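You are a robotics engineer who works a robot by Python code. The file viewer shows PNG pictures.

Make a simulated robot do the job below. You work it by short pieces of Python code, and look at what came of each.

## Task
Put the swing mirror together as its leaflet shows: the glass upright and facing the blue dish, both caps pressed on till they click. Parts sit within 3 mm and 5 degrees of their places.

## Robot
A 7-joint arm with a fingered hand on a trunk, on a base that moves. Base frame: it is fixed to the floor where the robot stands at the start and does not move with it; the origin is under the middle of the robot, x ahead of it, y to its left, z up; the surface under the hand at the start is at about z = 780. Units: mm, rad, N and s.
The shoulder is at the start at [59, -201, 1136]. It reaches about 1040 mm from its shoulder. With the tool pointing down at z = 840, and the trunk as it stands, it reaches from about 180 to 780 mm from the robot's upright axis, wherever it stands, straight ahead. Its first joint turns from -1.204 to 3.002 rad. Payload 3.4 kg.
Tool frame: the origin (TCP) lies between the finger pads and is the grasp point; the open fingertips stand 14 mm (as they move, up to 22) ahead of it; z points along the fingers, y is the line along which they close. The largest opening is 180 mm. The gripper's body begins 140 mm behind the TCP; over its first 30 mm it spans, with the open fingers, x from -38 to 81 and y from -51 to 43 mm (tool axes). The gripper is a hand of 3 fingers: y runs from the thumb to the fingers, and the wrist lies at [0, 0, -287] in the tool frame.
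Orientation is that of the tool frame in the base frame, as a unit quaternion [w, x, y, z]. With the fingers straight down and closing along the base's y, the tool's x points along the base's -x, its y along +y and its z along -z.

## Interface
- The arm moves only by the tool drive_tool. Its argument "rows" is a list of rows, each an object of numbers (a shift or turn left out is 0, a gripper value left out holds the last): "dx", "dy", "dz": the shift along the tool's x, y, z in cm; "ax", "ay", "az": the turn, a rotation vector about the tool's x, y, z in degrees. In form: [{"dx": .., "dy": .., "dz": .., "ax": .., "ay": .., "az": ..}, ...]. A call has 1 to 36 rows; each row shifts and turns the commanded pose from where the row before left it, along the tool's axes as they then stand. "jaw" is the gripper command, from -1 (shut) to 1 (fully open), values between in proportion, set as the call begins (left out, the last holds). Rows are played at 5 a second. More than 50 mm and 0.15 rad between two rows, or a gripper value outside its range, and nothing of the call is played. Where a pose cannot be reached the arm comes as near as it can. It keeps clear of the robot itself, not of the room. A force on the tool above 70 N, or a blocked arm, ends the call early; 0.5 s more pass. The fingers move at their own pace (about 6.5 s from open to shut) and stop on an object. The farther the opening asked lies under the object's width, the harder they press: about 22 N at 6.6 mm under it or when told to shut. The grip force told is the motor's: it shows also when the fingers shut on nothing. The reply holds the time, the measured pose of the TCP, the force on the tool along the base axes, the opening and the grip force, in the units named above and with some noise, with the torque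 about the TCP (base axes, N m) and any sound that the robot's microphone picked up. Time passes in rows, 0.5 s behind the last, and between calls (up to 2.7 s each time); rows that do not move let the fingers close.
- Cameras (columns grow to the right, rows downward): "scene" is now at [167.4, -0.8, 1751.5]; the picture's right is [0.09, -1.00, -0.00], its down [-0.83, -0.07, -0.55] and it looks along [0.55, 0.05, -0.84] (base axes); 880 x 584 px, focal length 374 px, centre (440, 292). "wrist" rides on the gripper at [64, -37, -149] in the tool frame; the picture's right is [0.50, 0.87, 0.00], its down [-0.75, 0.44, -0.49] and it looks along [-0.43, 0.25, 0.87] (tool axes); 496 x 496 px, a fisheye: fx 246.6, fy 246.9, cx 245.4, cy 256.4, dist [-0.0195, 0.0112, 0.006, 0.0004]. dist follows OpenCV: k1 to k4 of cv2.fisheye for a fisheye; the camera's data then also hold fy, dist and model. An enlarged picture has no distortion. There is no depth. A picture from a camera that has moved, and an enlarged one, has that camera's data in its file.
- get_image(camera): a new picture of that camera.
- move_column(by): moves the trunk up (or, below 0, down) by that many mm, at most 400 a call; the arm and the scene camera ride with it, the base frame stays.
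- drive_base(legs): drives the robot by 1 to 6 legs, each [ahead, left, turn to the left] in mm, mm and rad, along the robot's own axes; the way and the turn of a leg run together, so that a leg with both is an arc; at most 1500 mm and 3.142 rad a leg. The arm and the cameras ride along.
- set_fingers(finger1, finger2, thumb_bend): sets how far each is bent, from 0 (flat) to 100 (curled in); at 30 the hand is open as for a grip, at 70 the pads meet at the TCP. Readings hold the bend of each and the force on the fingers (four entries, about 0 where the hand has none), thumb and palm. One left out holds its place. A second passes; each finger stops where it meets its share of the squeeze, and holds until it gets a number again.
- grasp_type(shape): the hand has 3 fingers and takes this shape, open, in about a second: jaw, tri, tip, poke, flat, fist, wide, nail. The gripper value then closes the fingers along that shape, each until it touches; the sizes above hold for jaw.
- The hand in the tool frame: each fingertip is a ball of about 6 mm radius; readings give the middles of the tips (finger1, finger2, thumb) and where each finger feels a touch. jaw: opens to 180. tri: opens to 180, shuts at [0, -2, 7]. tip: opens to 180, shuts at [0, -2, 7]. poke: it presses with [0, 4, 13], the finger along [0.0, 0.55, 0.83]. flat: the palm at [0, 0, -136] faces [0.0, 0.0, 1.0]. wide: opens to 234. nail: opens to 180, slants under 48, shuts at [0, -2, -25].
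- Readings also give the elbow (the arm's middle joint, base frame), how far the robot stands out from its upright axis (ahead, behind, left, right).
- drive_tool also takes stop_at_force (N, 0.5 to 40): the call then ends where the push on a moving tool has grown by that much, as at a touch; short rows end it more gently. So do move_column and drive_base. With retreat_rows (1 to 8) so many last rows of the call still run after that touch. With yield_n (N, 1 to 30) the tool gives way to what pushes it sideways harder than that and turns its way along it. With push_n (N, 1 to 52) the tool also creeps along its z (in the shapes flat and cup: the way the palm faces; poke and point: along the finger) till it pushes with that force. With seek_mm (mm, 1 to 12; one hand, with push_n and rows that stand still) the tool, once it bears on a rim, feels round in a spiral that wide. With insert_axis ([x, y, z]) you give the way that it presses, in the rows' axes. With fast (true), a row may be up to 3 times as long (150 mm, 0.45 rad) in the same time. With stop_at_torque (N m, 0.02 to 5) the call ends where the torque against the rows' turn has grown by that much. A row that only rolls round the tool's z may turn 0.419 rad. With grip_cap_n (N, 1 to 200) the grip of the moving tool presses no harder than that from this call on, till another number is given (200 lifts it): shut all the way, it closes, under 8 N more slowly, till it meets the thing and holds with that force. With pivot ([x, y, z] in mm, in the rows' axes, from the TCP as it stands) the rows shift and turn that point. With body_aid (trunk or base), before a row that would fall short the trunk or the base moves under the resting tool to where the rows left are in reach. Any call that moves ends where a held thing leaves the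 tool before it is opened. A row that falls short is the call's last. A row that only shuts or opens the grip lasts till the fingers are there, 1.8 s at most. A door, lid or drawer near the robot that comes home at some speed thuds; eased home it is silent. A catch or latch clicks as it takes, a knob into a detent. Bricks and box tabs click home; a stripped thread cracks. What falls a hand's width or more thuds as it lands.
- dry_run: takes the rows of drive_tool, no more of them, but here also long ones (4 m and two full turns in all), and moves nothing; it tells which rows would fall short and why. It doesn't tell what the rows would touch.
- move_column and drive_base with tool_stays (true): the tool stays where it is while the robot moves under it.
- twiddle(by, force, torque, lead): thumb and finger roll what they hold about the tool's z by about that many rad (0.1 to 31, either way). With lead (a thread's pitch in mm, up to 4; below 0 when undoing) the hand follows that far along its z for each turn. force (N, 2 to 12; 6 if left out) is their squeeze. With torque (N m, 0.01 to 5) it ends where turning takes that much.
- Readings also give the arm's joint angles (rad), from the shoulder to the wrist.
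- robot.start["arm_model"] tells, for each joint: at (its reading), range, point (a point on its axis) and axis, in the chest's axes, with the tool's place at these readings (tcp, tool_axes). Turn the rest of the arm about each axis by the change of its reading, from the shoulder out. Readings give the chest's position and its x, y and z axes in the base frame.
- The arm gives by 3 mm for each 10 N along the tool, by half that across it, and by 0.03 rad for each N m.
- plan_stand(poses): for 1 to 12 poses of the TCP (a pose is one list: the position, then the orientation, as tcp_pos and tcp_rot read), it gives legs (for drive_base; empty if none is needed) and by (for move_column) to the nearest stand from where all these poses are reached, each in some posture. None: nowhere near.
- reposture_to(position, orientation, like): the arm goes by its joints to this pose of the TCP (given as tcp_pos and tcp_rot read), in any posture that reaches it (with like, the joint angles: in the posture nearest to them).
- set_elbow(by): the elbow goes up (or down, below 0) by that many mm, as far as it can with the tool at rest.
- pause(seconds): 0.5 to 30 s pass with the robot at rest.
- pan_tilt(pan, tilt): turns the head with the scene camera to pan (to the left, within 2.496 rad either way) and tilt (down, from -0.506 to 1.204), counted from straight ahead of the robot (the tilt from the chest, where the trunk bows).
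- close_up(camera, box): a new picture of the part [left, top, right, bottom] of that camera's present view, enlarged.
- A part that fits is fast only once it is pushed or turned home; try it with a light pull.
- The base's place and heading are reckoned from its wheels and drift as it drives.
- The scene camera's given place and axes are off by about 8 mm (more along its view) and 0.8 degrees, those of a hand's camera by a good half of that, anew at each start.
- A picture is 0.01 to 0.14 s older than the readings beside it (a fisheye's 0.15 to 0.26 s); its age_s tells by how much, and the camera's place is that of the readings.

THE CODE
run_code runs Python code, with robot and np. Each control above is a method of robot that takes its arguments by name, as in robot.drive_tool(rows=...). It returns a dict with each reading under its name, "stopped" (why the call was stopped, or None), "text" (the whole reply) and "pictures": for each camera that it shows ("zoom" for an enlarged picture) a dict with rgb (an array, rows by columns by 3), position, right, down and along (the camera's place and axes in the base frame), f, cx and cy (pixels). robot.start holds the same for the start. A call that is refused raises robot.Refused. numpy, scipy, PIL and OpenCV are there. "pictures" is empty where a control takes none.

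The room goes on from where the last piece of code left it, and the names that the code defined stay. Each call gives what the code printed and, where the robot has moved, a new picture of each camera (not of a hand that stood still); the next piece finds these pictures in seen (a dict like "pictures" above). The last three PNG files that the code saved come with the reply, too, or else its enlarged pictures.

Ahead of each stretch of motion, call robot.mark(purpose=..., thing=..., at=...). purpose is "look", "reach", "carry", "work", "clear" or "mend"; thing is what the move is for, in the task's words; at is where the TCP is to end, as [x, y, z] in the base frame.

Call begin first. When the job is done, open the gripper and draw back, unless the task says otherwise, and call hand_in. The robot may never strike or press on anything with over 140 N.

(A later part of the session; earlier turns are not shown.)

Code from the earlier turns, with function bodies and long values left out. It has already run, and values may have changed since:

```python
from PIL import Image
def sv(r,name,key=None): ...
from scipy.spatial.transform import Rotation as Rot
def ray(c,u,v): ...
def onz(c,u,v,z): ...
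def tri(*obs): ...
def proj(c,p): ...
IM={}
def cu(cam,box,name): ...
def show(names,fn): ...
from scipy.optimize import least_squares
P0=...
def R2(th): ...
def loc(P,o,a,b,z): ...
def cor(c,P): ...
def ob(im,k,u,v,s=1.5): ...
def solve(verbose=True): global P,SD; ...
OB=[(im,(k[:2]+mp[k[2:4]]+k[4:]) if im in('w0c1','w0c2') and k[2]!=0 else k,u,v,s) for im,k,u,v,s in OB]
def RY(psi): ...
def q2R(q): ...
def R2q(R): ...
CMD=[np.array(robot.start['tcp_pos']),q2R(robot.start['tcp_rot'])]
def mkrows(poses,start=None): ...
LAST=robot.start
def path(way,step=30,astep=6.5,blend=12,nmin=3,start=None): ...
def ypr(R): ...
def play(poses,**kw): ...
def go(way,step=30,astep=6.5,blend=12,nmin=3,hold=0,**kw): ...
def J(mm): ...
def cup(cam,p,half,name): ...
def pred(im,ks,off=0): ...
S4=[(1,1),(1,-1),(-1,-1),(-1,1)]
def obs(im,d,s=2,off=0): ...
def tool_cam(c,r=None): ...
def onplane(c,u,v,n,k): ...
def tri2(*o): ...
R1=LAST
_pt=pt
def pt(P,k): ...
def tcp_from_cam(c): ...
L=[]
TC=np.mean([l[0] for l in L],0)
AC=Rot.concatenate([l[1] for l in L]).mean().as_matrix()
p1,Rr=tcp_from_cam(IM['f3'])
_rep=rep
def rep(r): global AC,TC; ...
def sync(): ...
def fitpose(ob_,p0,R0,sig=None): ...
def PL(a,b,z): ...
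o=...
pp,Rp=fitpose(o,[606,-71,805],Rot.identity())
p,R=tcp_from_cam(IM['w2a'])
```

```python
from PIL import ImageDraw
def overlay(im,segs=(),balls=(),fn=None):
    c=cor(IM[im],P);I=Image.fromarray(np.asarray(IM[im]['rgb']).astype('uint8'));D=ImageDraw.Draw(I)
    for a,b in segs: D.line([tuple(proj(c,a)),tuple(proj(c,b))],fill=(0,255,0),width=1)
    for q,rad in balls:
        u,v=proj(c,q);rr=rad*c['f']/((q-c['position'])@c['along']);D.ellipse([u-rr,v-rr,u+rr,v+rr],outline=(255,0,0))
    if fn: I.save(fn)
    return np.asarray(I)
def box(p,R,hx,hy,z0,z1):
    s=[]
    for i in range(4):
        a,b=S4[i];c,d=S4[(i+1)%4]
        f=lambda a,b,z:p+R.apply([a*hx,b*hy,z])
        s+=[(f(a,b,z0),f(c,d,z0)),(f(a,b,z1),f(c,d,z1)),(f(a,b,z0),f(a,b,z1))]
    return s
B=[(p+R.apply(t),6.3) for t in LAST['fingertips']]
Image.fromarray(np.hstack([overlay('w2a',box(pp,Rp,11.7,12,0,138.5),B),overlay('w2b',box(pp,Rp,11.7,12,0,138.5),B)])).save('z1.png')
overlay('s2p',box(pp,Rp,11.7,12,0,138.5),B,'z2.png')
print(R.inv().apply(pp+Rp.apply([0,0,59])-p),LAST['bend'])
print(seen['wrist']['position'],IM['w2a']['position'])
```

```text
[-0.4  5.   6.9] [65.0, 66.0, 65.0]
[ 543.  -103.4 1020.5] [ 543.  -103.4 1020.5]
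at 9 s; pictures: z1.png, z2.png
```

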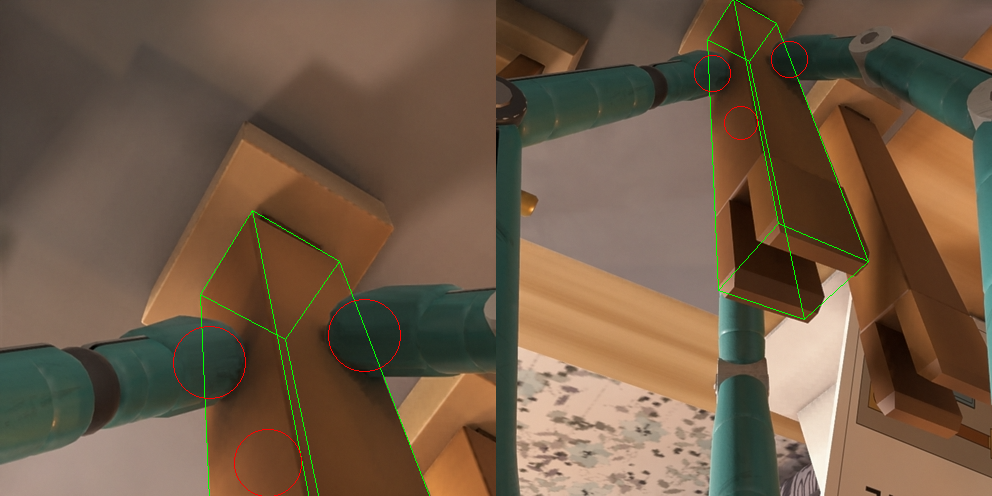

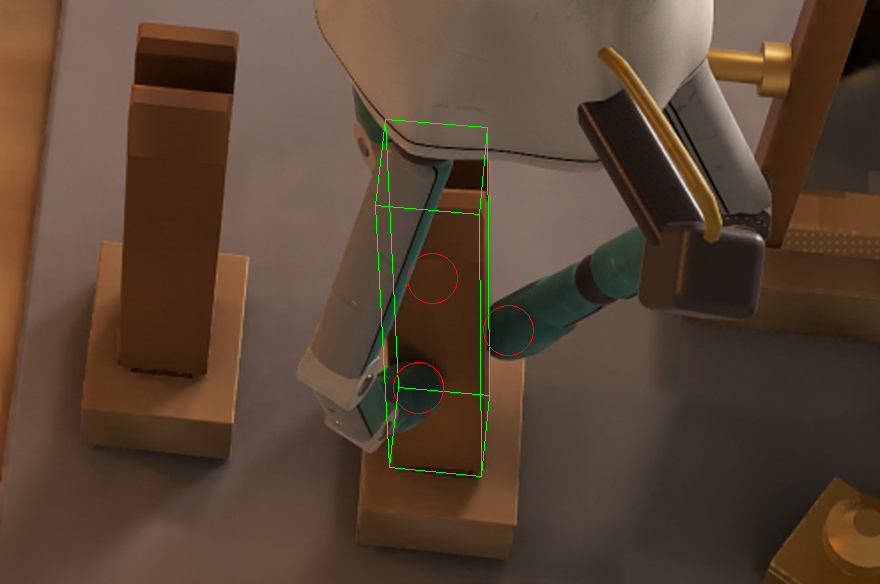

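```python
_pt2=pt
def pt(P,k):
    if k[0]=='hp':
        n=k[1];return np.array([P[n+c] for c in 'xyz'])+Rot.from_euler('zyx',[P[n+c] for c in 'abc'],degrees=True).apply([k[2]*P['pd']/2,k[3]*P['pw']/2,P[k[4]]-P['zh']])
    return _pt2(P,k)
def newpose(n,p,R):
    for c,v in zip('xyz',p): P0[n+c]=(v,20)
    for c,v in zip('abc',R.as_euler('zyx',degrees=True)): P0[n+c]=(v,10)
def getpose(n): return np.array([P[n+c] for c in 'xyz']),Rot.from_euler('zyx',[P[n+c] for c in 'abc'],degrees=True)
newpose('A',pp,Rp)
obs('w2b',{('hp','A',-1,-1,'zs'):(762,153),('hp','A',-1,1,'zs'):(843,187),('hp','A',1,-1,'zs'):(716,214),('hp','A',-1,-1,'ztop'):(779,228),('hp','A',-1,1,'ztop'):(868,263),('hp','A',1,-1,'ztop'):(718,289)},1.5,496)
obs('w2a',{('hp','A',-1,-1,'zh'):(252,213),('hp','A',1,-1,'zh'):(201,293),('hold','pR',1,-1,'zh'):(141,322),('hold','pR',-1,-1,'zh'):(243,137),('hold','pR',-1,1,'zh'):(394,228)},2)
obs('s2p',{('hp','A',-1,1,'zh'):(391,464),('hp','A',-1,-1,'zh'):(485,469),('hp','A',-1,-1,'ztop'):(485,206),('hold','pR',-1,1,'zh'):(357,511),('hold','pR',-1,-1,'zh'):(517,525),('hold','pL',-1,1,'zh'):(82,409),('hold','pL',-1,-1,'zh'):(232,422),('hold','pL',1,-1,'zh'):(249,256),('hold','pL',1,1,'zh'):(101,241),('post','pL',-1,1,'ztop'):(128,103),('post','pL',-1,-1,'ztop'):(233,112)},2)
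solve()
pp,Rp=getpose('A');print(R.inv().apply(pp+Rp.apply([0,0,59])-p))
cu('wrist',[228,275,320,367],'w2c');cu('wrist',[300,340,370,410],'w2d')
Image.fromarray(np.hstack([overlay('w2c',box(pp,Rp,P['pd']/2,12,0,P['ztop']-P['zh'])),IM['w2d']['rgb']]).astype('uint8')).save('z1.png')
```

```text
rms 0.6908571506422649
  big ('w0t', ('post', 'pL', -1, -1, 'ztop'), 228, 286, 3) [-2.9 -7.5]
  big ('w1q', ('post', 'pL', -1, -1, 'ztop'), 261, 344, 2) [-1.4  6. ]
  big ('w1q', ('post', 'pL', -1, 1, 'ztop'), 356, 396, 2) [1.1 6.9]
  big ('s2p', ('hp', 'A', -1, -1, 'ztop'), 485, 206, 2) [-2.1  5. ]
  big ('s2p', ('hold', 'pR', -1, 1, 'zh'), 357, 511, 2) [ 5.3 -1.2]
zt=777.01(1.3)  zmat=783.56(1.1)  bx=540.90(0.6)  by=264.77(0.7)  bth=-46.63(0.1)  bL=260.30(0.5)  bW=120.10(0.4)  zb=805.44(1.2)  hd=100.23(0.2)  hv=-23.90(0.2)  ha=15.25(0.2)  hb=25.08(0.3)  pv=28.35(0.3)  pa=111.98(0.4)  pb=43.91(0.4)  zpk=798.10(1.5)  pLx=629.12(0.5)  pLy=3.07(0.4)  pLth=-1.70(0.3)  pRx=606.49(0.5)  pRy=-71.61(0.3)  pRth=-1.74(0.2)  pw=24.13(0.2)  pd=22.94(0.2)  zh=805.09(1.1)  zs=920.41(1.1)  ztop=944.22(1.1)  hw=39.85(0.2)  hl=49.92(0.2)  c1x=424.75(0.5)  c1y=-137.10(0.5)  c1th=-31.38(0.4)  c2x=584.26(0.5)  c2y=-179.28(0.4)  c2th=-34.37(0.4)  cs=31.83(0.2)  cs2=31.76(0.2)  zc=795.94(1.1)  zk=817.07(1.2)  mx=671.51(0.9)  my=-229.05(0.5)  mth=-1.58(0.2)  mW=160.47(0.7)  mT=11.67(0.8)  zm=969.79(1.4)  zpin=888.01(1.6)  mP=111.82(0.6)  dx=528.80(0.6)  dy=-318.11(0.5)  dth=-75.34(0.2)  dL=109.83(0.4)  dW=41.92(0.4)  zd=803.58(1.2)  scenet0=-2.67(1.5)  scener0=0.06(0.1)  scenet1=10.48(2.0)  scener1=-0.02(0.1)  scenet2=-15.78(1.7)  scener2=0.26(0.1)  wristt0=-1.53(0.3)  wristr0=0.24(0.0)  wristt1=-3.45(0.3)  wristr1=-0.64(0.0)  wristt2=4.30(1.1)  wristr2=-0.41(0.1)  Ax=606.41(0.6)  Ay=-70.48(0.4)  Az=805.78(1.2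)  Aa=-2.99(0.6)  Ab=0.67(0.2)  Ac=-5.62(0.2)
[-0.3  4.8  6.5]
at 9 s; pictures: z1.png
```

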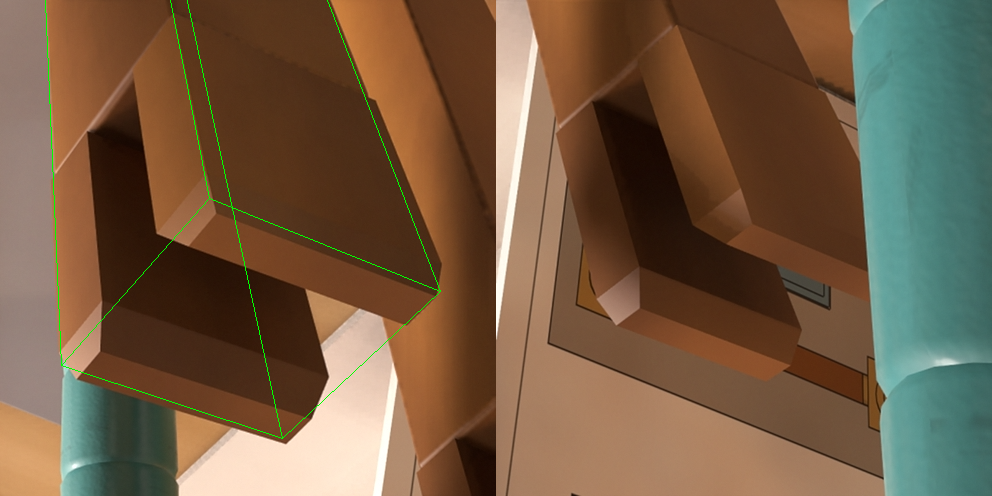

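```python
OB=[o for o in OB if o[1][-1]!='ztop']
P0.update(zq=(941,10),zu=(946,10),ch=(1.5,1),sw=(9,2))
def PLoc(P,a,b,z):
    c=P['ch'] if z=='zu' else 0
    ax=a*(P['pd']/2-c) if abs(a)!=.5 else a*P['sw']
    return np.array([ax,b*(P['pw']/2-c),P[z]-P['zh']])
def pt(P,k):
    if k[0]=='hp':
        n=k[1];return np.array([P[n+c] for c in 'xyz'])+Rot.from_euler('zyx',[P[n+c] for c in 'abc'],degrees=True).apply(PLoc(P,*k[2:]))
    if k[0]=='post':
        l=PLoc(P,*k[2:]);return loc(P,k[1],l[0],l[1],P[k[4]])
    return _pt2(P,k)
obs('w2c',{('hp','A')+k:v for k,v in {(-1,-1,'zq'):(207,173),(-1,1,'zq'):(441,264),(1,-1,'zq'):(60,355),(-1,-1,'zu'):(216,213),(-1,1,'zu'):(436,297),(1,-1,'zu'):(77,379),(1,1,'zu'):(286,444),(-1,-1,'zs'):(173,14),(-1,1,'zs'):(376,101),(1,-1,'zs'):(55,174),(-.5,-1,'zs'):(133,70),(.5,-1,'zs'):(88,131)}.items()},2)
obs('w2d',{('post','pL')+k:v for k,v in {(-1,-1,'zs'):(676,24),(1,-1,'zs'):(556,133),(-1,-1,'zq'):(741,188),(1,-1,'zq'):(594,298),(-1,-1,'zu'):(752,223),(1,-1,'zu'):(618,326),(1,1,'zu'):(768,381)}.items()},2.5,496)
obs('w1p',{('post','pR')+k:v for k,v in {(-1,1,'zu'):(347,356),(-1,-1,'zu'):(210,277),(1,1,'zu'):(265,474),(1,-1,'zu'):(135,403)}.items()},2.5)
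obs('w1q',{('post','pL')+k:v for k,v in {(-1,1,'zu'):(850,407),(-1,-1,'zu'):(761,361),(1,1,'zu'):(783,483),(1,-1,'zu'):(693,440)}.items()},2.5,496)
obs('zp',{('post','pL',1,1,'zu'):(260,67),('post','pL',1,-1,'zu'):(348,74),('post','pR',1,1,'zu'):(546,163),('post','pR',1,-1,'zu'):(635,171)},2)
solve()
pp,Rp=getpose('A');print(R.inv().apply(pp+Rp.apply([0,0,59])-p))
```

```text
rms 0.6529336469388328
  big ('w2b', ('hp', 'A', 1, -1, 'zs'), 220, 214, 1.5) [-0.5  3.8]
  big ('w2a', ('hp', 'A', 1, -1, 'zh'), 201, 293, 2) [-1.   6.5]
  big ('s2p', ('hold', 'pR', -1, 1, 'zh'), 357, 511, 2) [ 5.6 -1.3]
  big ('w1p', ('post', 'pR', -1, 1, 'zu'), 347, 356, 2.5) [-5.9  3.3]
  big ('w1p', ('post', 'pR', -1, -1, 'zu'), 210, 277, 2.5) [2.8 8.4]
  big ('w1p', ('post', 'pR', 1, -1, 'zu'), 135, 403, 2.5) [5.9 3.7]
zt=776.63(1.3)  zmat=783.47(1.1)  bx=540.90(0.6)  by=265.22(0.6)  bth=-46.64(0.1)  bL=260.63(0.5)  bW=120.19(0.4)  zb=805.17(1.2)  hd=100.36(0.2)  hv=-23.90(0.2)  ha=15.27(0.2)  hb=25.10(0.3)  pv=28.36(0.3)  pa=112.11(0.4)  pb=43.92(0.4)  zpk=797.78(1.4)  pLx=629.28(0.5)  pLy=3.27(0.4)  pLth=-1.61(0.2)  pRx=606.64(0.5)  pRy=-71.66(0.3)  pRth=-1.80(0.2)  pw=24.11(0.1)  pd=23.84(0.2)  zh=805.01(1.1)  zs=920.78(1.0)  ztop=935.00(30.0)  hw=39.87(0.2)  hl=49.97(0.2)  c1x=424.83(0.5)  c1y=-137.23(0.4)  c1th=-31.31(0.4)  c2x=584.28(0.5)  c2y=-179.27(0.4)  c2th=-34.34(0.4)  cs=31.80(0.2)  cs2=31.77(0.2)  zc=796.12(1.1)  zk=817.34(1.2)  mx=671.92(0.8)  my=-228.98(0.5)  mth=-1.53(0.2)  mW=160.49(0.7)  mT=11.81(0.8)  zm=970.00(1.3)  zpin=887.90(1.5)  mP=111.88(0.5)  dx=528.93(0.6)  dy=-318.19(0.5)  dth=-75.30(0.2)  dL=109.86(0.4)  dW=41.90(0.4)  zd=803.77(1.2)  scenet0=-1.50(1.6)  scener0=-0.17(0.1)  scenet1=6.17(2.0)  scener1=-0.09(0.1)  scenet2=-15.99(1.6)  scener2=0.25(0.1)  wristt0=-1.52(0.3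)  wristr0=0.23(0.0)  wristt1=-3.47(0.3)  wristr1=-0.64(0.0)  wristt2=4.21(1.1)  wristr2=-0.43(0.1)  Ax=606.66(0.6)  Ay=-70.31(0.4)  Az=806.09(1.1)  Aa=-1.70(0.3)  Ab=0.37(0.2)  Ac=-5.56(0.1)  zq=942.04(1.0)  zu=945.16(1.0)  ch=0.80(0.1)  sw=8.88(0.4)
[-0.2  4.9  6.1]
at 9 s; pictures: none, as the robot has not moved
```

```python
def to_obj(p0,R0,p1,R1,base=None):
    """commanded tool pose that takes a held thing from (p0,R0) to (p1,R1)"""
    b=base or CMD;M=R1*R0.inv();return (np.array(p1,float)+M.apply(b[0]-p0),M*b[1])
def RZ(a): return Rot.from_euler('z',a,degrees=True)
CMD[0]=np.array([606.9,-69.8,871.0])
w=[to_obj(pp,Rp,[606.6,-71.4,z],RZ(-1.8)) for z in (808,862)]
robot.mark(purpose='carry',thing='post',at=[453,318,872])
r=go(w,step=10,astep=2.5,blend=2,hold=2)
cu('wrist',[205,160,295,250],'w3a');cu('wrist',[228,275,320,367],'w3b');show(['w3a','w3b'],'z1.png')
cup('scene',[606.6,-71.4,865],24,'s3');show('s3','z2.png')
```

```text
stopped: None | t 11.7 | tcp [606.7, -76.9, 927.4] cmd [606.4 -77.2 926.7] | yaw,tilt [-1.82, -0.43, 5.27]
 F [0.3, -0.4, -0.1] T [0.01, 0.01, 0.01] gap 23.1 grip 21.8 ff [22.4, 22.8, 0.1, 0.0, 10.6, 0.0] 
 tips [[15.9, 9.4, 6.4], [-13.6, 8.5, 7.4], [0.0, -11.8, 4.9]] 
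 q [1.878, 0.588, -1.641, 1.443, -1.379, 1.543, 2.456] elbow [391.7, -390.0, 1190.8] chest [44.3, -3.6, 1137.8]
 > mean force: [0.02, 0.11, -0.4]
 > touch: [[13.0, 10.1, 6.1], [-11.2, 7.5, 6.3], [0.3, -7.6, 4.6]]
 > joints allow a turn about the tool's z of: [0.524, -5.411]
at 12 s; pictures: scene, wrist, z1.png, z2.png
```

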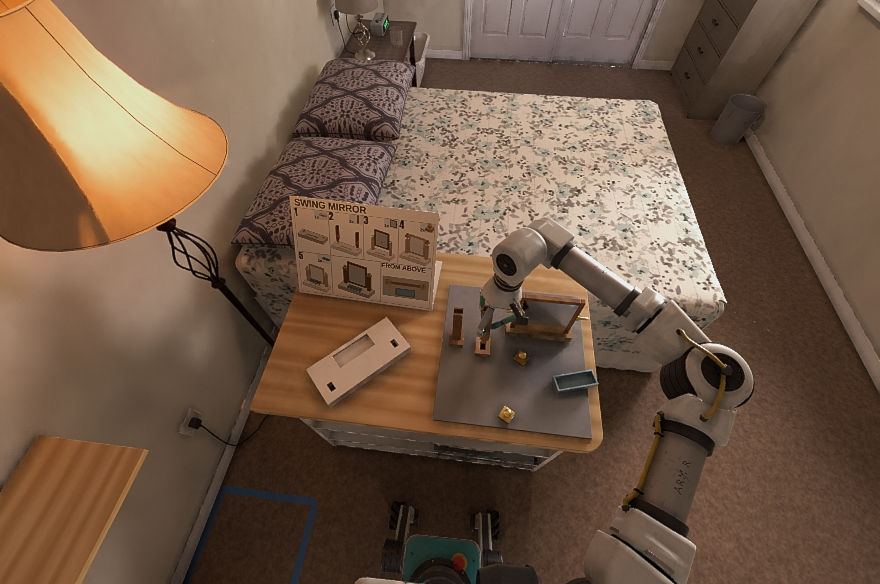

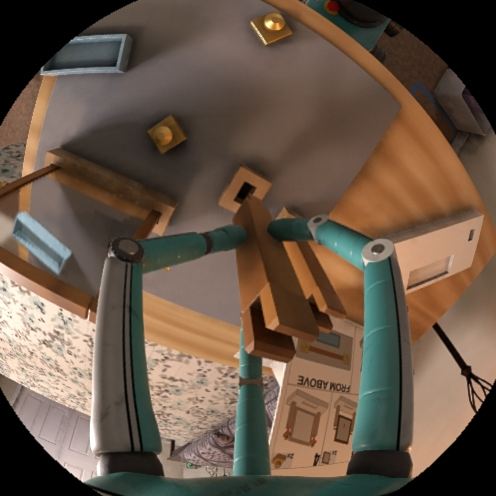

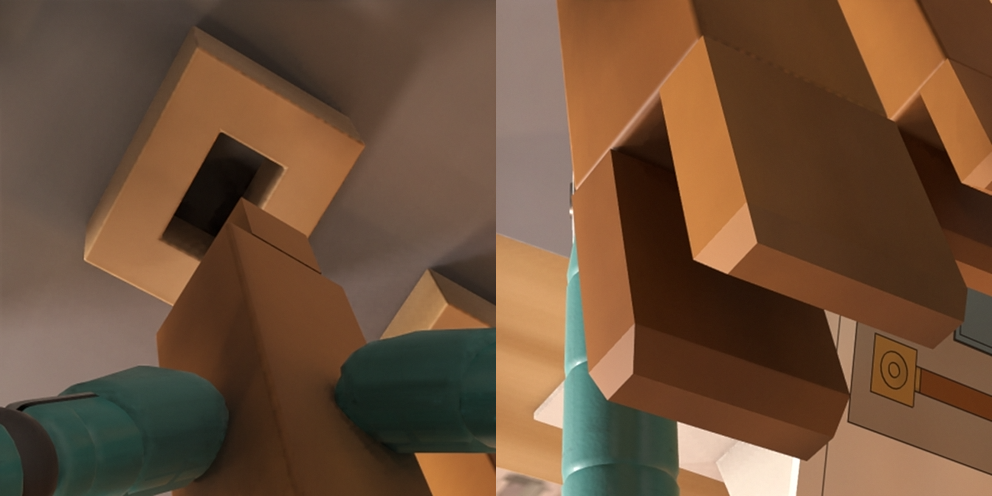

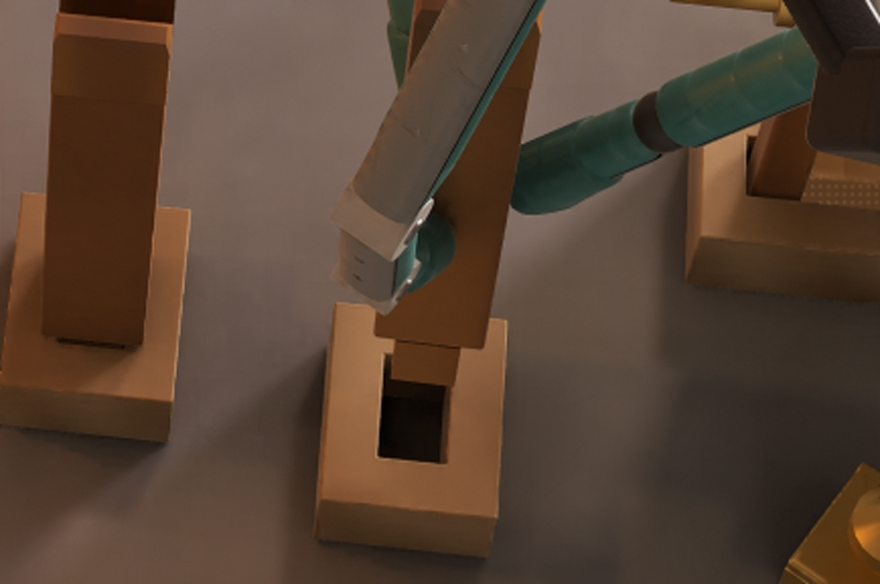

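```python
def PO(im,d,off=0): return [(im,PLoc(P,*k),(u-off,v)) for k,(u,v) in d.items()]
o=PO('w3b',{(-1,-1,'zq'):(746,204),(-1,1,'zq'):(967,290),(1,-1,'zq'):(589,372),(-1,-1,'zu'):(757,243),(-1,1,'zu'):(963,321),(1,-1,'zu'):(607,398),(1,1,'zu'):(809,461),(-1,-1,'zs'):(701,36),(1,-1,'zs'):(575,192),(-.5,-1,'zs'):(659,91),(.5,-1,'zs'):(610,150)},496)+PO('w3a',{(-1,-1,'zh'):(231,222),(1,-1,'zh'):(156,333),(-1,1,'zh'):(343,287)})+PO('s3',{(-1,1,'zh'):(374,338),(-1,-1,'zh'):(485,349),(-1,-1,'zs'):(530,91)})
pp,Rp=fitpose(o,[606,-71,862],Rot.identity())
p,R=tcp_from_cam(IM['w3a']);print(p,np.round(ypr(R),2))
n=Rp.apply([1,0,0])
for im,uv in[('s3',(395,341)),('s3',(460,347)),('s3',(391,380)),('s3',(453,386)),('w3a',(251,233)),('w3a',(322,274)),('w3a',(243,197)),('w3a',(307,236))]: print(Rp.inv().apply(onplane(cor(IM[im],P),*uv,n,n@pp-12)-pp))
H1=pt(P,('hole',-1,0,0));H2=pt(P,('hole',1,0,0));print(H1,H2);YB=P['bth']+90
w=[to_obj(pp,Rp,[525,-20,866],RZ(8)),to_obj(pp,Rp,[H1[0]+4,H1[1]-20,860],RZ(YB)),to_obj(pp,Rp,[H1[0],H1[1],836],RZ(YB))]
print(robot.dry_run(rows=mkrows(w))['text'])
robot.mark(purpose='carry',thing='post',at=w[-1][0].tolist())
r=go(w,step=28,blend=14,hold=2)
cu('wrist',[205,160,295,250],'w4a');cu('wrist',[228,275,320,367],'w4b');show(['w4a','w4b'],'z1.png')
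cup('scene',[*H1[:2],835],24,'s4');show('s4','z2.png')
```

```text
res [-0.2, -0.0, -3.2, 0.1, 2.5, -1.5, -1.4, -0.0, 0.4, 1.4, 0.1, 0.7, -1.4, -0.7, 1.9, 2.1, -0.5, 2.3, 1.2, -1.0, 2.4, -1.9, -2.4, 1.0, 0.4, 4.8, 3.4, 4.0, 3.0, 6.8, 3.2, 9.6, 4.6, 6.4]
pose [605.3 -71.2 862.4] zyx [-3.56, 0.33, -1.35] axis [0.0057, 0.0236, 0.9997]
[604.2 -77.5 927.2] [-1.9 -0.4  5.4]
[-12.    8.3   3.2]
[-12.   -5.7   4.2]
[-12.   8. -16.]
[-12.   -5.5 -15.2]
[-12.   -7.5  -1.4]
[-12.    7.1  -1.4]
[-12.   -6.8 -21.2]
[-12.    7.2 -20.2]
[454.6 321.8 805.2] [592.4 175.8 805.2]
every row is in reach
fingertips at the last pose, as now bent (base frame): [[442.0, 314.0, 895.0], [465.0, 334.0, 893.0], [468.0, 311.0, 893.0]]
stopped: None | t 17.0 | tcp [460.0, 318.2, 899.3] cmd [460.6 317.2 900.1] | yaw,tilt [44.66, 4.67, 5.03]
 F [0.5, 0.0, -1.0] T [0.02, -0.01, -0.05] gap 21.2 grip 15.2 ff [18.9, 19.4, 0.0, 0.0, 4.0, 0.0] 
 tips [[16.5, 10.1, 6.6], [-13.6, 8.5, 7.4], [-0.3, -13.0, 6.2]] 
 q [1.82, -0.297, -1.607, 1.002, -1.342, 1.508, 2.079] elbow [416.4, -57.6, 1176.9] chest [43.4, 1.0, 1137.5]
 > mean force: [0.06, -0.04, -0.8]
 > touch: [[13.4, 9.8, 7.1], [-11.3, 8.0, 7.2], [-0.5, -8.4, 6.3]]
 > joints allow a turn about the tool's z of: [0.873, -5.061]
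at 17 s; pictures: scene, wrist, z1.png, z2.png
```

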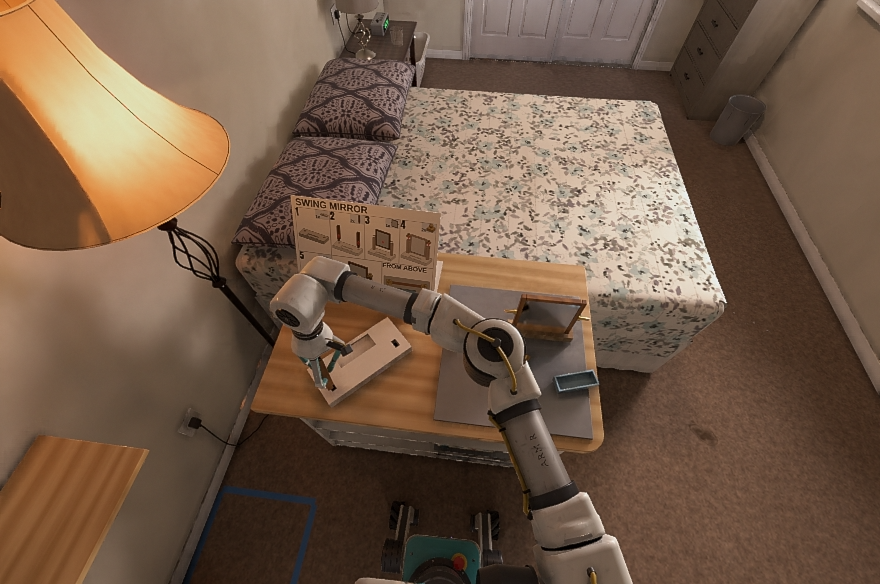

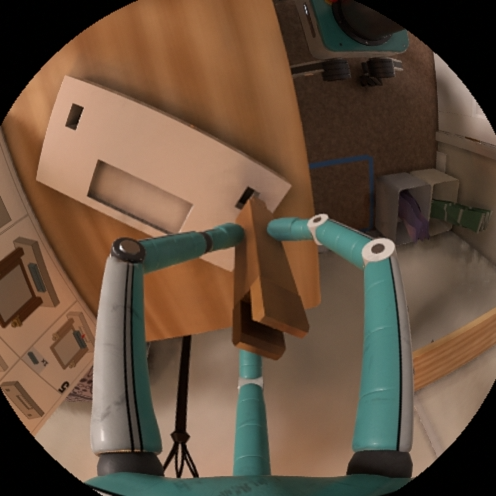

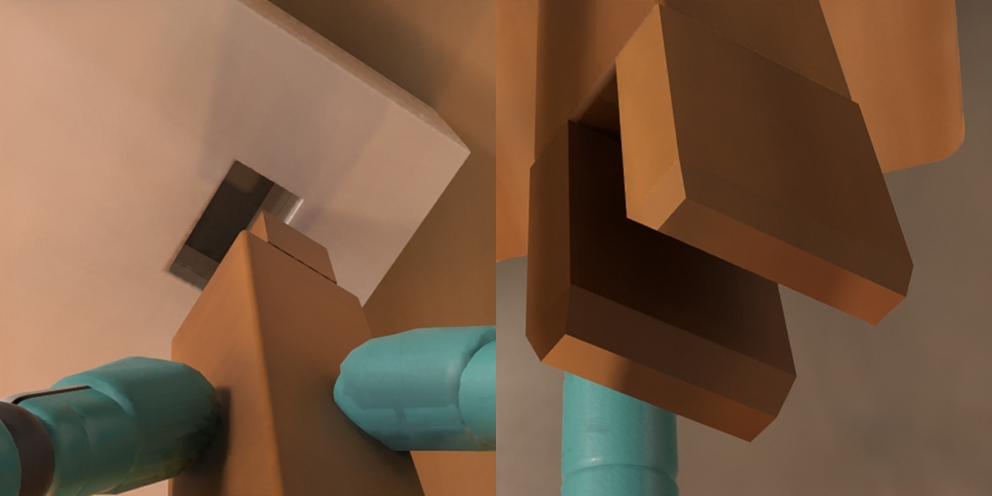

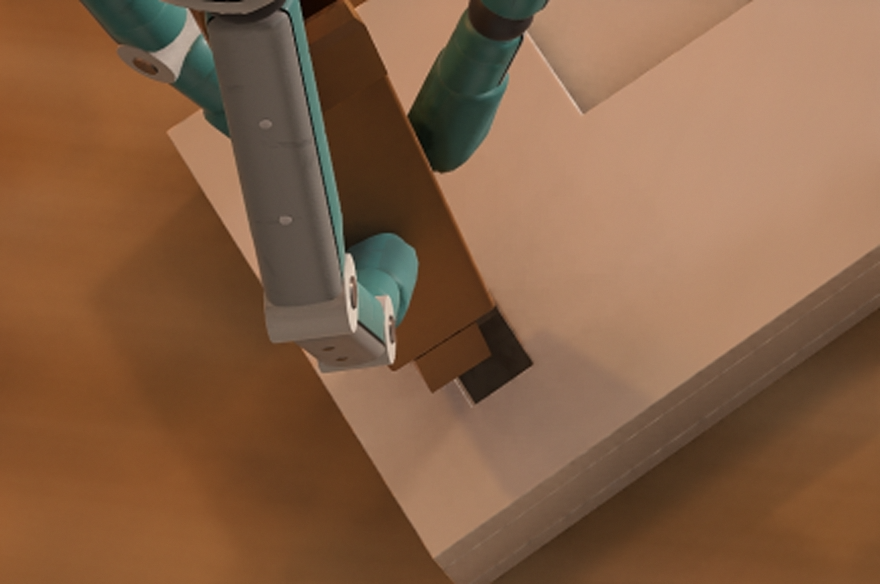

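```python
cu('wrist',[52,68,112,135],'w4c');cu('wrist',[80,150,200,240],'w4d');show(['w4c','w4d'],'z1.png')
pred('w4c',[('hole',1,a,b) for a,b in S4]+[('base',1,-1,'zb')]);pred('w4d',[('pock',a,b,'zb') for a,b in S4],496)
pred('w4a',[('hole',-1,a,b) for a,b in S4]+[('base',-1,-1,'zb')]);pred('s4',[('hole',-1,a,b) for a,b in S4]+[('base',-1,-1,'zb'),('base',-1,1,'zb'),('pock',-1,-1,'zb')])
p,R=tcp_from_cam(IM['w4a']);print(p,np.round(ypr(R),2));R4=LAST
```

```text
w4c {('hole', 1, 1, 1): (238, 408), ('hole', 1, 1, -1): (247, 298), ('hole', 1, -1, -1): (321, 342), ('hole', 1, -1, 1): (308, 446), ('base', 1, -1, 'zb'): (132, 101)}
w4d {('pock', 1, 1, 'zb'): (565, 268), ('pock', 1, -1, 'zb'): (597, 131), ('pock', -1, -1, 'zb'): (971, 325), ('pock', -1, 1, 'zb'): (918, 427)}
w4a {('hole', -1, 1, 1): (165, 282), ('hole', -1, 1, -1): (234, 170), ('hole', -1, -1, -1): (302, 211), ('hole', -1, -1, 1): (232, 318), ('base', -1, -1, 'zb'): (469, 163)}
s4 {('hole', -1, 1, 1): (477, 274), ('hole', -1, 1, -1): (535, 363), ('hole', -1, -1, -1): (472, 406), ('hole', -1, -1, 1): (415, 316), ('base', -1, -1, 'zb'): (434, 558), ('base', -1, 1, 'zb'): (168, 131), ('pock', -1, -1, 'zb'): (583, 114)}
[459.6 317.4 898.4] [44.8  4.7  5. ]
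at 17 s; pictures: z1.png
```

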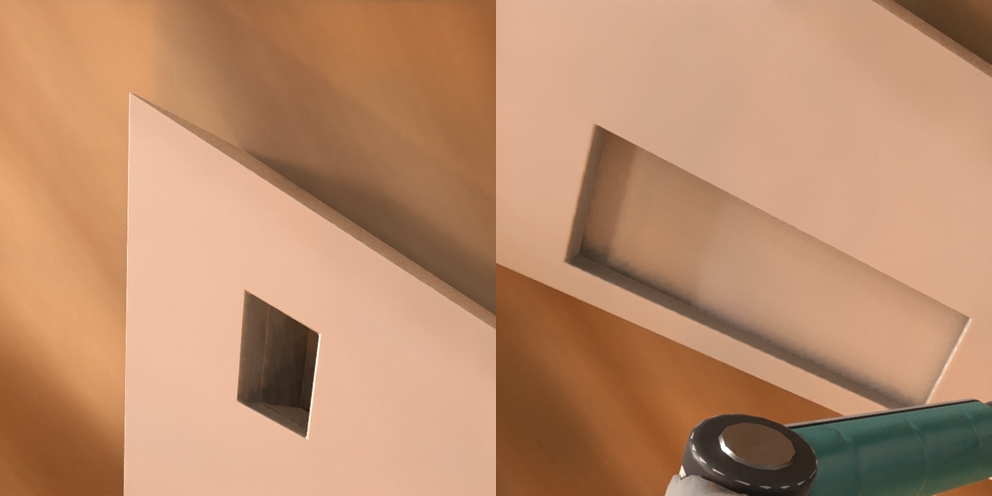

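```python
def register(ims,ob_,st=1.0,sr=0.12):
    """shift the pictures of one stand so that they agree with known points"""
    for n in ims:
        if 'raw' not in IM[n]: IM[n]['raw']={k:IM[n][k].copy() for k in('position','right','down','along')}
    def ap(x):
        Q=Rot.from_rotvec(np.radians(x[3:]))
        for n in ims:
            c=IM[n];c['position']=c['raw']['position']+x[:3]
            for k in('right','down','along'): c[k]=Q.apply(c['raw'][k])
    def f(x):
        ap(x);return np.r_[np.concatenate([(proj(cor(IM[im],P),q)-np.array(uv))/1.5 for im,q,uv in ob_]),x[:3]/st,x[3:]/sr]
    r=least_squares(f,np.zeros(6),loss='soft_l1',f_scale=2,diff_step=None);ap(r.x);print('reg',np.round(r.x,2).tolist(),'res',np.round(r.fun[:-6]*1.5,1).tolist());return r.x
def KO(im,d,off=0): return [(im,pt(P,k),(u-off,v)) for k,(u,v) in d.items()]
register(['w4a','w4b','w4c','w4d'],KO('w4c',{('hole',1,1,1):(237,401),('hole',1,1,-1):(245,290),('hole',1,-1,-1):(320,334),('hole',1,-1,1):(307,439),('base',1,-1,'zb'):(130,93)})+KO('w4d',{('pock',1,1,'zb'):(564,262),('pock',1,-1,'zb'):(595,124),('pock',-1,-1,'zb'):(972,318)},496)+KO('w4a',{('hole',-1,1,1):(166,271),('hole',-1,1,-1):(235,159),('hole',-1,-1,-1):(304,200),('base',-1,-1,'zb'):(471,152)}))
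register(['s4'],KO('s4',{('hole',-1,1,-1):(534,364),('hole',-1,-1,-1):(472,406),('base',-1,-1,'zb'):(434,559),('base',-1,1,'zb'):(166,131),('pock',-1,-1,'zb'):(583,115)}))
def TN(a,b,z): return np.array([a*12,b*7,z])
o=PO('w4b',{(-1,-1,'zq'):(679,160),(-1,1,'zq'):(914,265),(1,-1,'zq'):(526,336),(-1,-1,'zu'):(687,198),(-1,1,'zu'):(907,297),(1,-1,'zu'):(541,362),(1,1,'zu'):(751,443),(-1,-1,'zs'):(658,3),(-1,1,'zs'):(859,104),(1,-1,'zs'):(530,167),(-.5,-1,'zs'):(615,58),(.5,-1,'zs'):(568,120)},496)+PO('w4a',{(-1,-1,'zh'):(244,229),(1,-1,'zh'):(171,340),(-1,1,'zh'):(359,298)})
pp,Rp=fitpose(o,[*H1[:2],836],RZ(YB))
o+=PO('s4',{(-1,1,'zh'):(394,372),(-1,-1,'zh'):(497,305),(-1,-1,'zs'):(386,74)})
pp,Rp=fitpose(o,[*H1[:2],836],RZ(YB))
n=Rp.apply([1,0,0])
for im,uv in[('s4',(415,361)),('s4',(476,323)),('s4',(432,393)),('s4',(492,354)),('w4a',(269,243)),('w4a',(336,283)),('w4a',(263,209)),('w4a',(328,249))]: print(Rp.inv().apply(onplane(cor(IM[im],P),*uv,n,n@pp-12)-pp))
print('tip - hole (hole axes)',RZ(YB).inv().apply(pp+Rp.apply([0,0,-20])-H1))
```

```text
reg [0.44, 1.55, 0.53, 0.04, -0.04, -0.1] res [-0.1, -0.4, 0.6, 0.2, -0.3, 0.4, -0.2, -0.1, -0.1, -2.0, 1.1, 0.4, 1.3, 0.7, -0.3, 0.9, 0.3, 0.4, -0.2, 0.5, -1.1, 0.1, -0.3, -0.3]
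reg [0.06, 0.08, -0.06, -0.0, -0.0, -0.01] res [0.3, -0.5, -0.4, 0.9, -0.5, -0.2, 0.9, 0.4, -0.3, -0.5]
res [-0.5, -0.8, -1.5, 1.5, 1.4, -1.3, -2.1, -0.4, 1.7, 0.9, -1.5, 0.3, 1.4, 0.8, 0.2, 1.1, -1.8, -0.0, 1.6, -0.9, 1.1, 0.0, 1.0, -1.7, -1.8, -1.9, -1.3, 1.4, 1.3, 0.4]
pose [453.3 326.8 834.7] zyx [43.15, 2.75, 3.0] axis [0.0481, -0.0523, 0.9975]
res [-0.4, -0.9, -0.9, 1.4, 1.1, -0.6, -1.9, -0.3, 2.4, 0.9, -1.7, 1.0, 1.7, 1.2, -0.2, 0.6, -1.8, -0.5, 0.9, -0.8, 0.6, -0.3, 0.4, -1.8, -3.5, -2.8, -3.1, 0.7, -0.2, -0.5, -2.6, 1.3, -1.6, 1.5, -0.7, 0.9]
pose [453.6 326.5 834.9] zyx [43.15, 2.64, 2.96] axis [0.0461, -0.0515, 0.9976]
[-12.    6.9  -0.9]
[-12.   -7.2  -1.5]
[-12.    6.8 -19.4]
[-12.   -7.3 -19.3]
[-12.   -6.5   0.1]
[-12.    7.2  -0.1]
[-12.   -6.3 -19.6]
[-12.    7.9 -19.4]
tip - hole (hole axes) [2.5 5.6 9.8]
at 17 s; pictures: none, as the robot has not moved
```

```python
w=[to_obj(pp,Rp,[H1[0],H1[1],H1[2]+23.5],RZ(YB))]
robot.mark(purpose='carry',thing='post',at=w[-1][0].tolist())
r=go(w,step=5,astep=2.5,hold=2)
cu('wrist',[205,160,295,250],'w5a');cu('wrist',[228,275,320,367],'w5b');cu('wrist',[52,68,112,135],'w5c');cu('wrist',[80,150,200,240],'w5d');show(['w5a','w5b'],'z1.png');show(['w5c','w5d'],'z3.png')
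cup('scene',[*H1[:2],835],24,'s5');show('s5','z2.png')
```

```text
stopped: None | t 18.3 | tcp [458.4, 316.4, 894.7] cmd [458.7 315.8 894.5] | yaw,tilt [44.89, 1.9, 2.19]
 F [0.1, -0.1, -0.8] T [0.01, -0.05, 0.03] gap 21.2 grip 15.4 ff [18.9, 19.4, 0.0, 0.0, 4.0, 0.1] 
 tips [[16.5, 10.1, 6.6], [-13.6, 8.5, 7.4], [-0.3, -13.0, 6.2]] 
 q [1.841, -0.326, -1.634, 1.002, -1.365, 1.522, 2.108] elbow [407.7, -48.9, 1182.0] chest [43.3, 1.2, 1137.5]
 > mean force: [0.02, 0.54, -1.03]
 > touch: [[13.4, 9.9, 7.7], [-11.0, 8.2, 7.1], [-0.1, -7.2, 6.0]]
 > joints allow a turn about the tool's z of: [0.873, -5.061]
at 18 s; pictures: scene, wrist, z1.png, z3.png, z2.png
```

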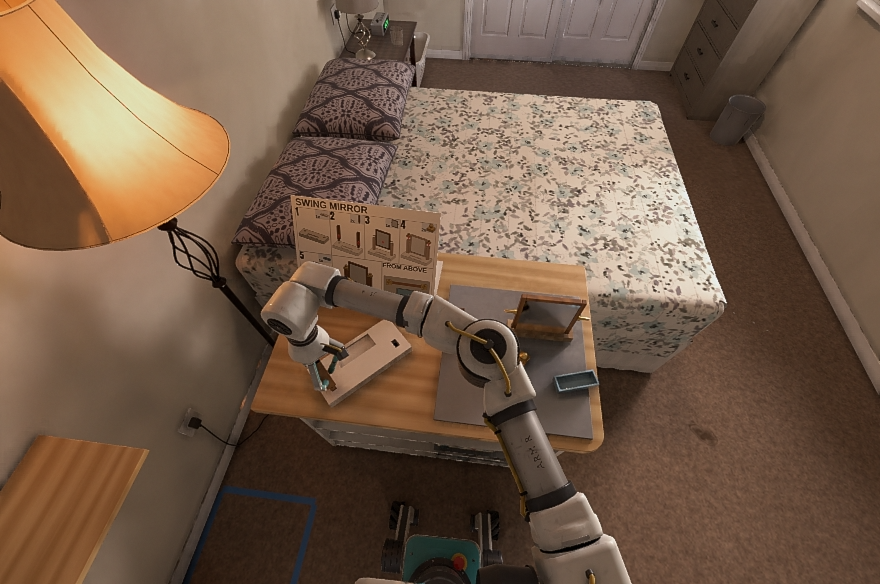

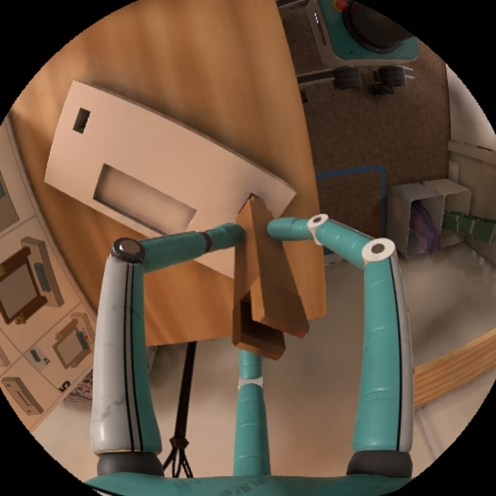

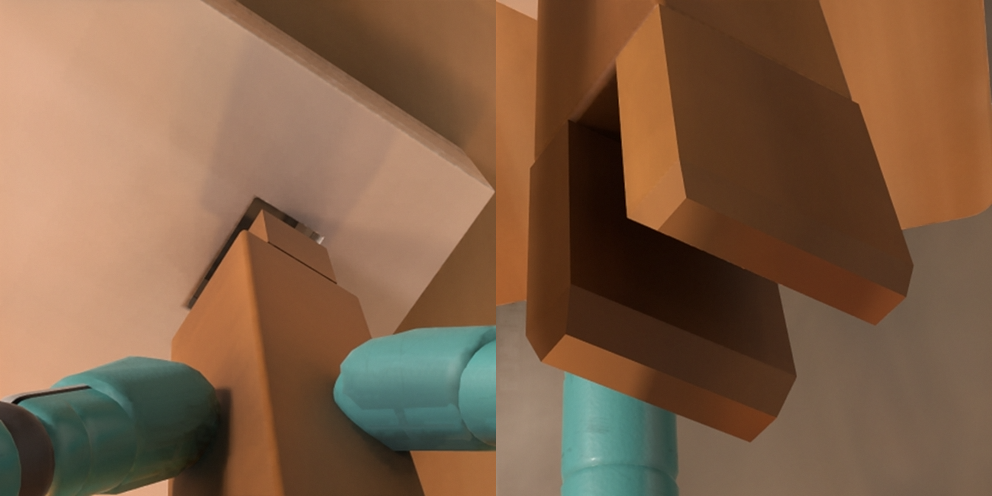

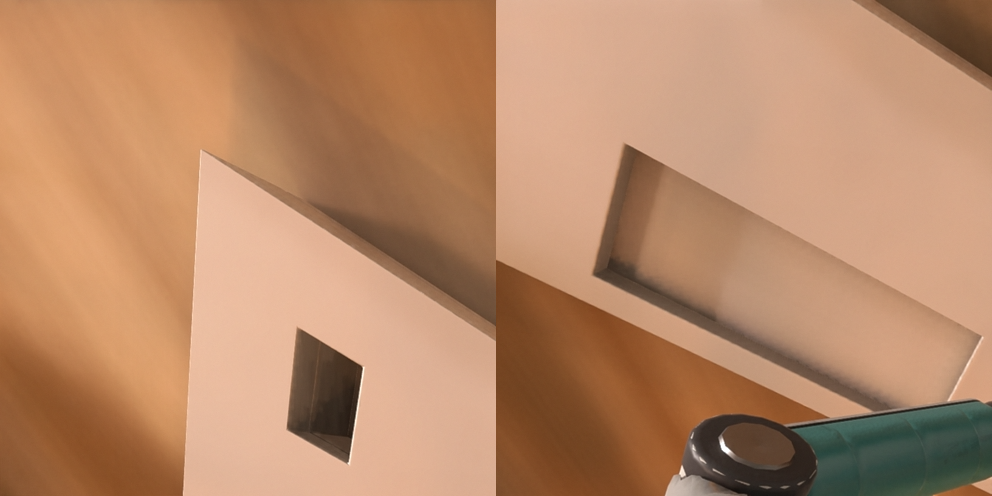

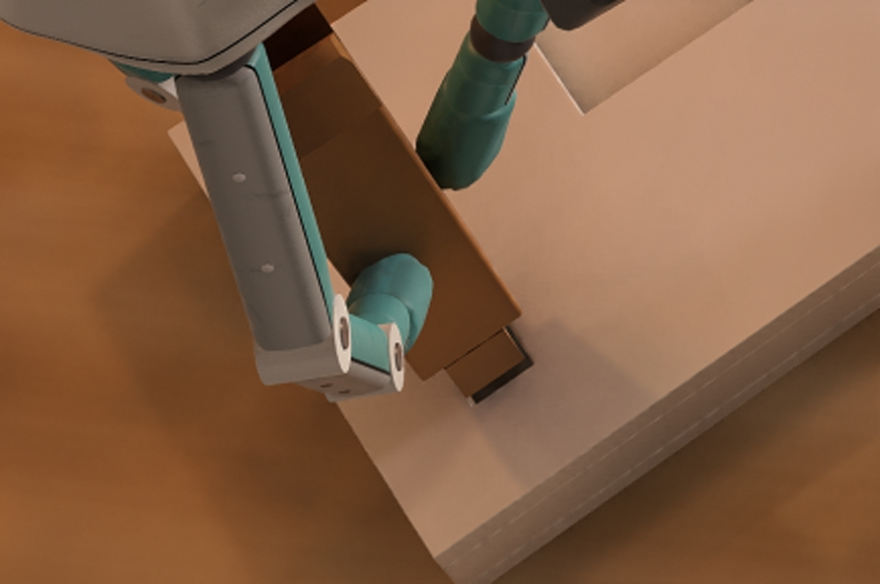

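```python
register(['w5a','w5b','w5c','w5d'],KO('w5c',{('hole',1,1,1):(287,428),('hole',1,1,-1):(297,327),('hole',1,-1,-1):(364,367),('hole',1,-1,1):(350,465),('base',1,-1,'zb'):(201,149)})+KO('w5d',{('pock',1,1,'zb'):(592,275),('pock',1,-1,'zb'):(624,143),('pock',-1,-1,'zb'):(983,337)},496)+KO('w5a',{('hole',-1,1,1):(183,305),('hole',-1,1,-1):(255,196),('hole',-1,-1,-1):(324,238),('base',-1,-1,'zb'):(494,191)}))
register(['s5'],KO('s5',{('hole',-1,1,-1):(534,364),('hole',-1,-1,-1):(472,406),('base',-1,-1,'zb'):(434,559),('base',-1,1,'zb'):(167,131),('pock',-1,-1,'zb'):(583,115)}))
o5=[(im.replace('w4','w5'),l,uv) for im,l,uv in o if im[0]=='w']+PO('s5',{(-1,1,'zh'):(423,381),(-1,-1,'zh'):(523,316),(-1,-1,'zs'):(382,106)})
pp,Rp=fitpose(o5,[*H1[:2],829],RZ(YB))
print('tip - hole (hole axes)',RZ(YB).inv().apply(pp+Rp.apply([0,0,-20])-H1))
for a,b in[((263,209),(526,357)),((328,249),(467,397))]:
    q,e=tri2(('w5a',*a),('s5',*b));print(RZ(YB).inv().apply(q-H1),e)
```

```text
reg [-0.21, 1.37, 0.7, 0.07, 0.01, -0.07] res [-0.5, 0.9, 0.8, -0.2, -0.4, -0.2, -1.2, -0.7, 0.5, -1.2, 0.8, 0.2, 1.5, 0.5, -0.3, -0.0, 1.5, 1.6, -0.8, -0.3, -1.1, -0.5, 0.1, 0.4]
reg [0.03, -0.01, 0.01, -0.01, -0.01, 0.0] res [0.5, -0.5, -0.2, 0.9, -0.4, -0.3, 0.1, 0.4, -0.0, -0.5]
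res [-0.5, -1.0, -1.1, 1.5, 1.1, -1.1, -2.0, -0.4, 2.1, 1.0, -1.8, 0.6, 1.4, 1.1, 0.1, 0.7, -1.7, -0.3, 1.3, -1.0, 0.9, -0.3, 0.7, -1.9, -2.2, -2.5, -1.9, 0.9, 1.0, -0.2, -1.8, 2.3, -0.1, -1.9, -2.1, 0.3]
pose [453.9 321.9 829.4] zyx [43.19, 0.16, 0.14] axis [0.0028, -0.0024, 1.0]
tip - hole (hole axes) [-0.4  0.7  4.2]
[-13.2  -6.7   7.4] [0.4, 0.4]
[-13.2   7.4   7.6] [0.3, 0.3]
at 18 s; pictures: none, as the robot has not moved
```

```python
d=RZ(YB).apply([0.5,-0.55,0])
w=[(CMD[0]+d+[0,0,-1.5],CMD[1]),(CMD[0]+d+[0,0,-27],CMD[1])]
robot.mark(purpose='carry',thing='post',at=w[-1][0].tolist())
r=go(w,step=3.5,blend=0,stop_at_force=7)
cu('wrist',[205,160,295,250],'w6a');cu('wrist',[228,275,320,367],'w6b');show(['w6a','w6b'],'z1.png')
cup('scene',[*H1[:2],835],24,'s6');show('s6','z2.png')
```

```text
stopped: None | t 21.0 | tcp [459.5, 316.6, 870.3] cmd [459.4 315.8 867.5] | yaw,tilt [44.88, 2.05, 2.25]
 F [-0.2, -0.8, 5.7] T [0.02, 0.04, -0.01] gap 22.6 grip 21.6 ff [23.7, 23.9, 0.1, 0.0, 8.9, 0.0] 
 tips [[15.3, 9.7, 6.4], [-13.8, 7.6, 6.9], [0.9, -11.6, 5.4]] 
 q [1.805, -0.325, -1.66, 1.005, -1.384, 1.491, 2.107] elbow [412.9, -50.6, 1168.8] chest [44.0, -0.1, 1138.3]
 > touch: [[13.2, 10.6, 6.2], [-11.8, 8.3, 5.7], [0.6, -7.2, 4.6]]
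 > joints allow a turn about the tool's z of: [0.873, -5.061]
at 21 s; pictures: scene, wrist, z1.png, z2.png
```

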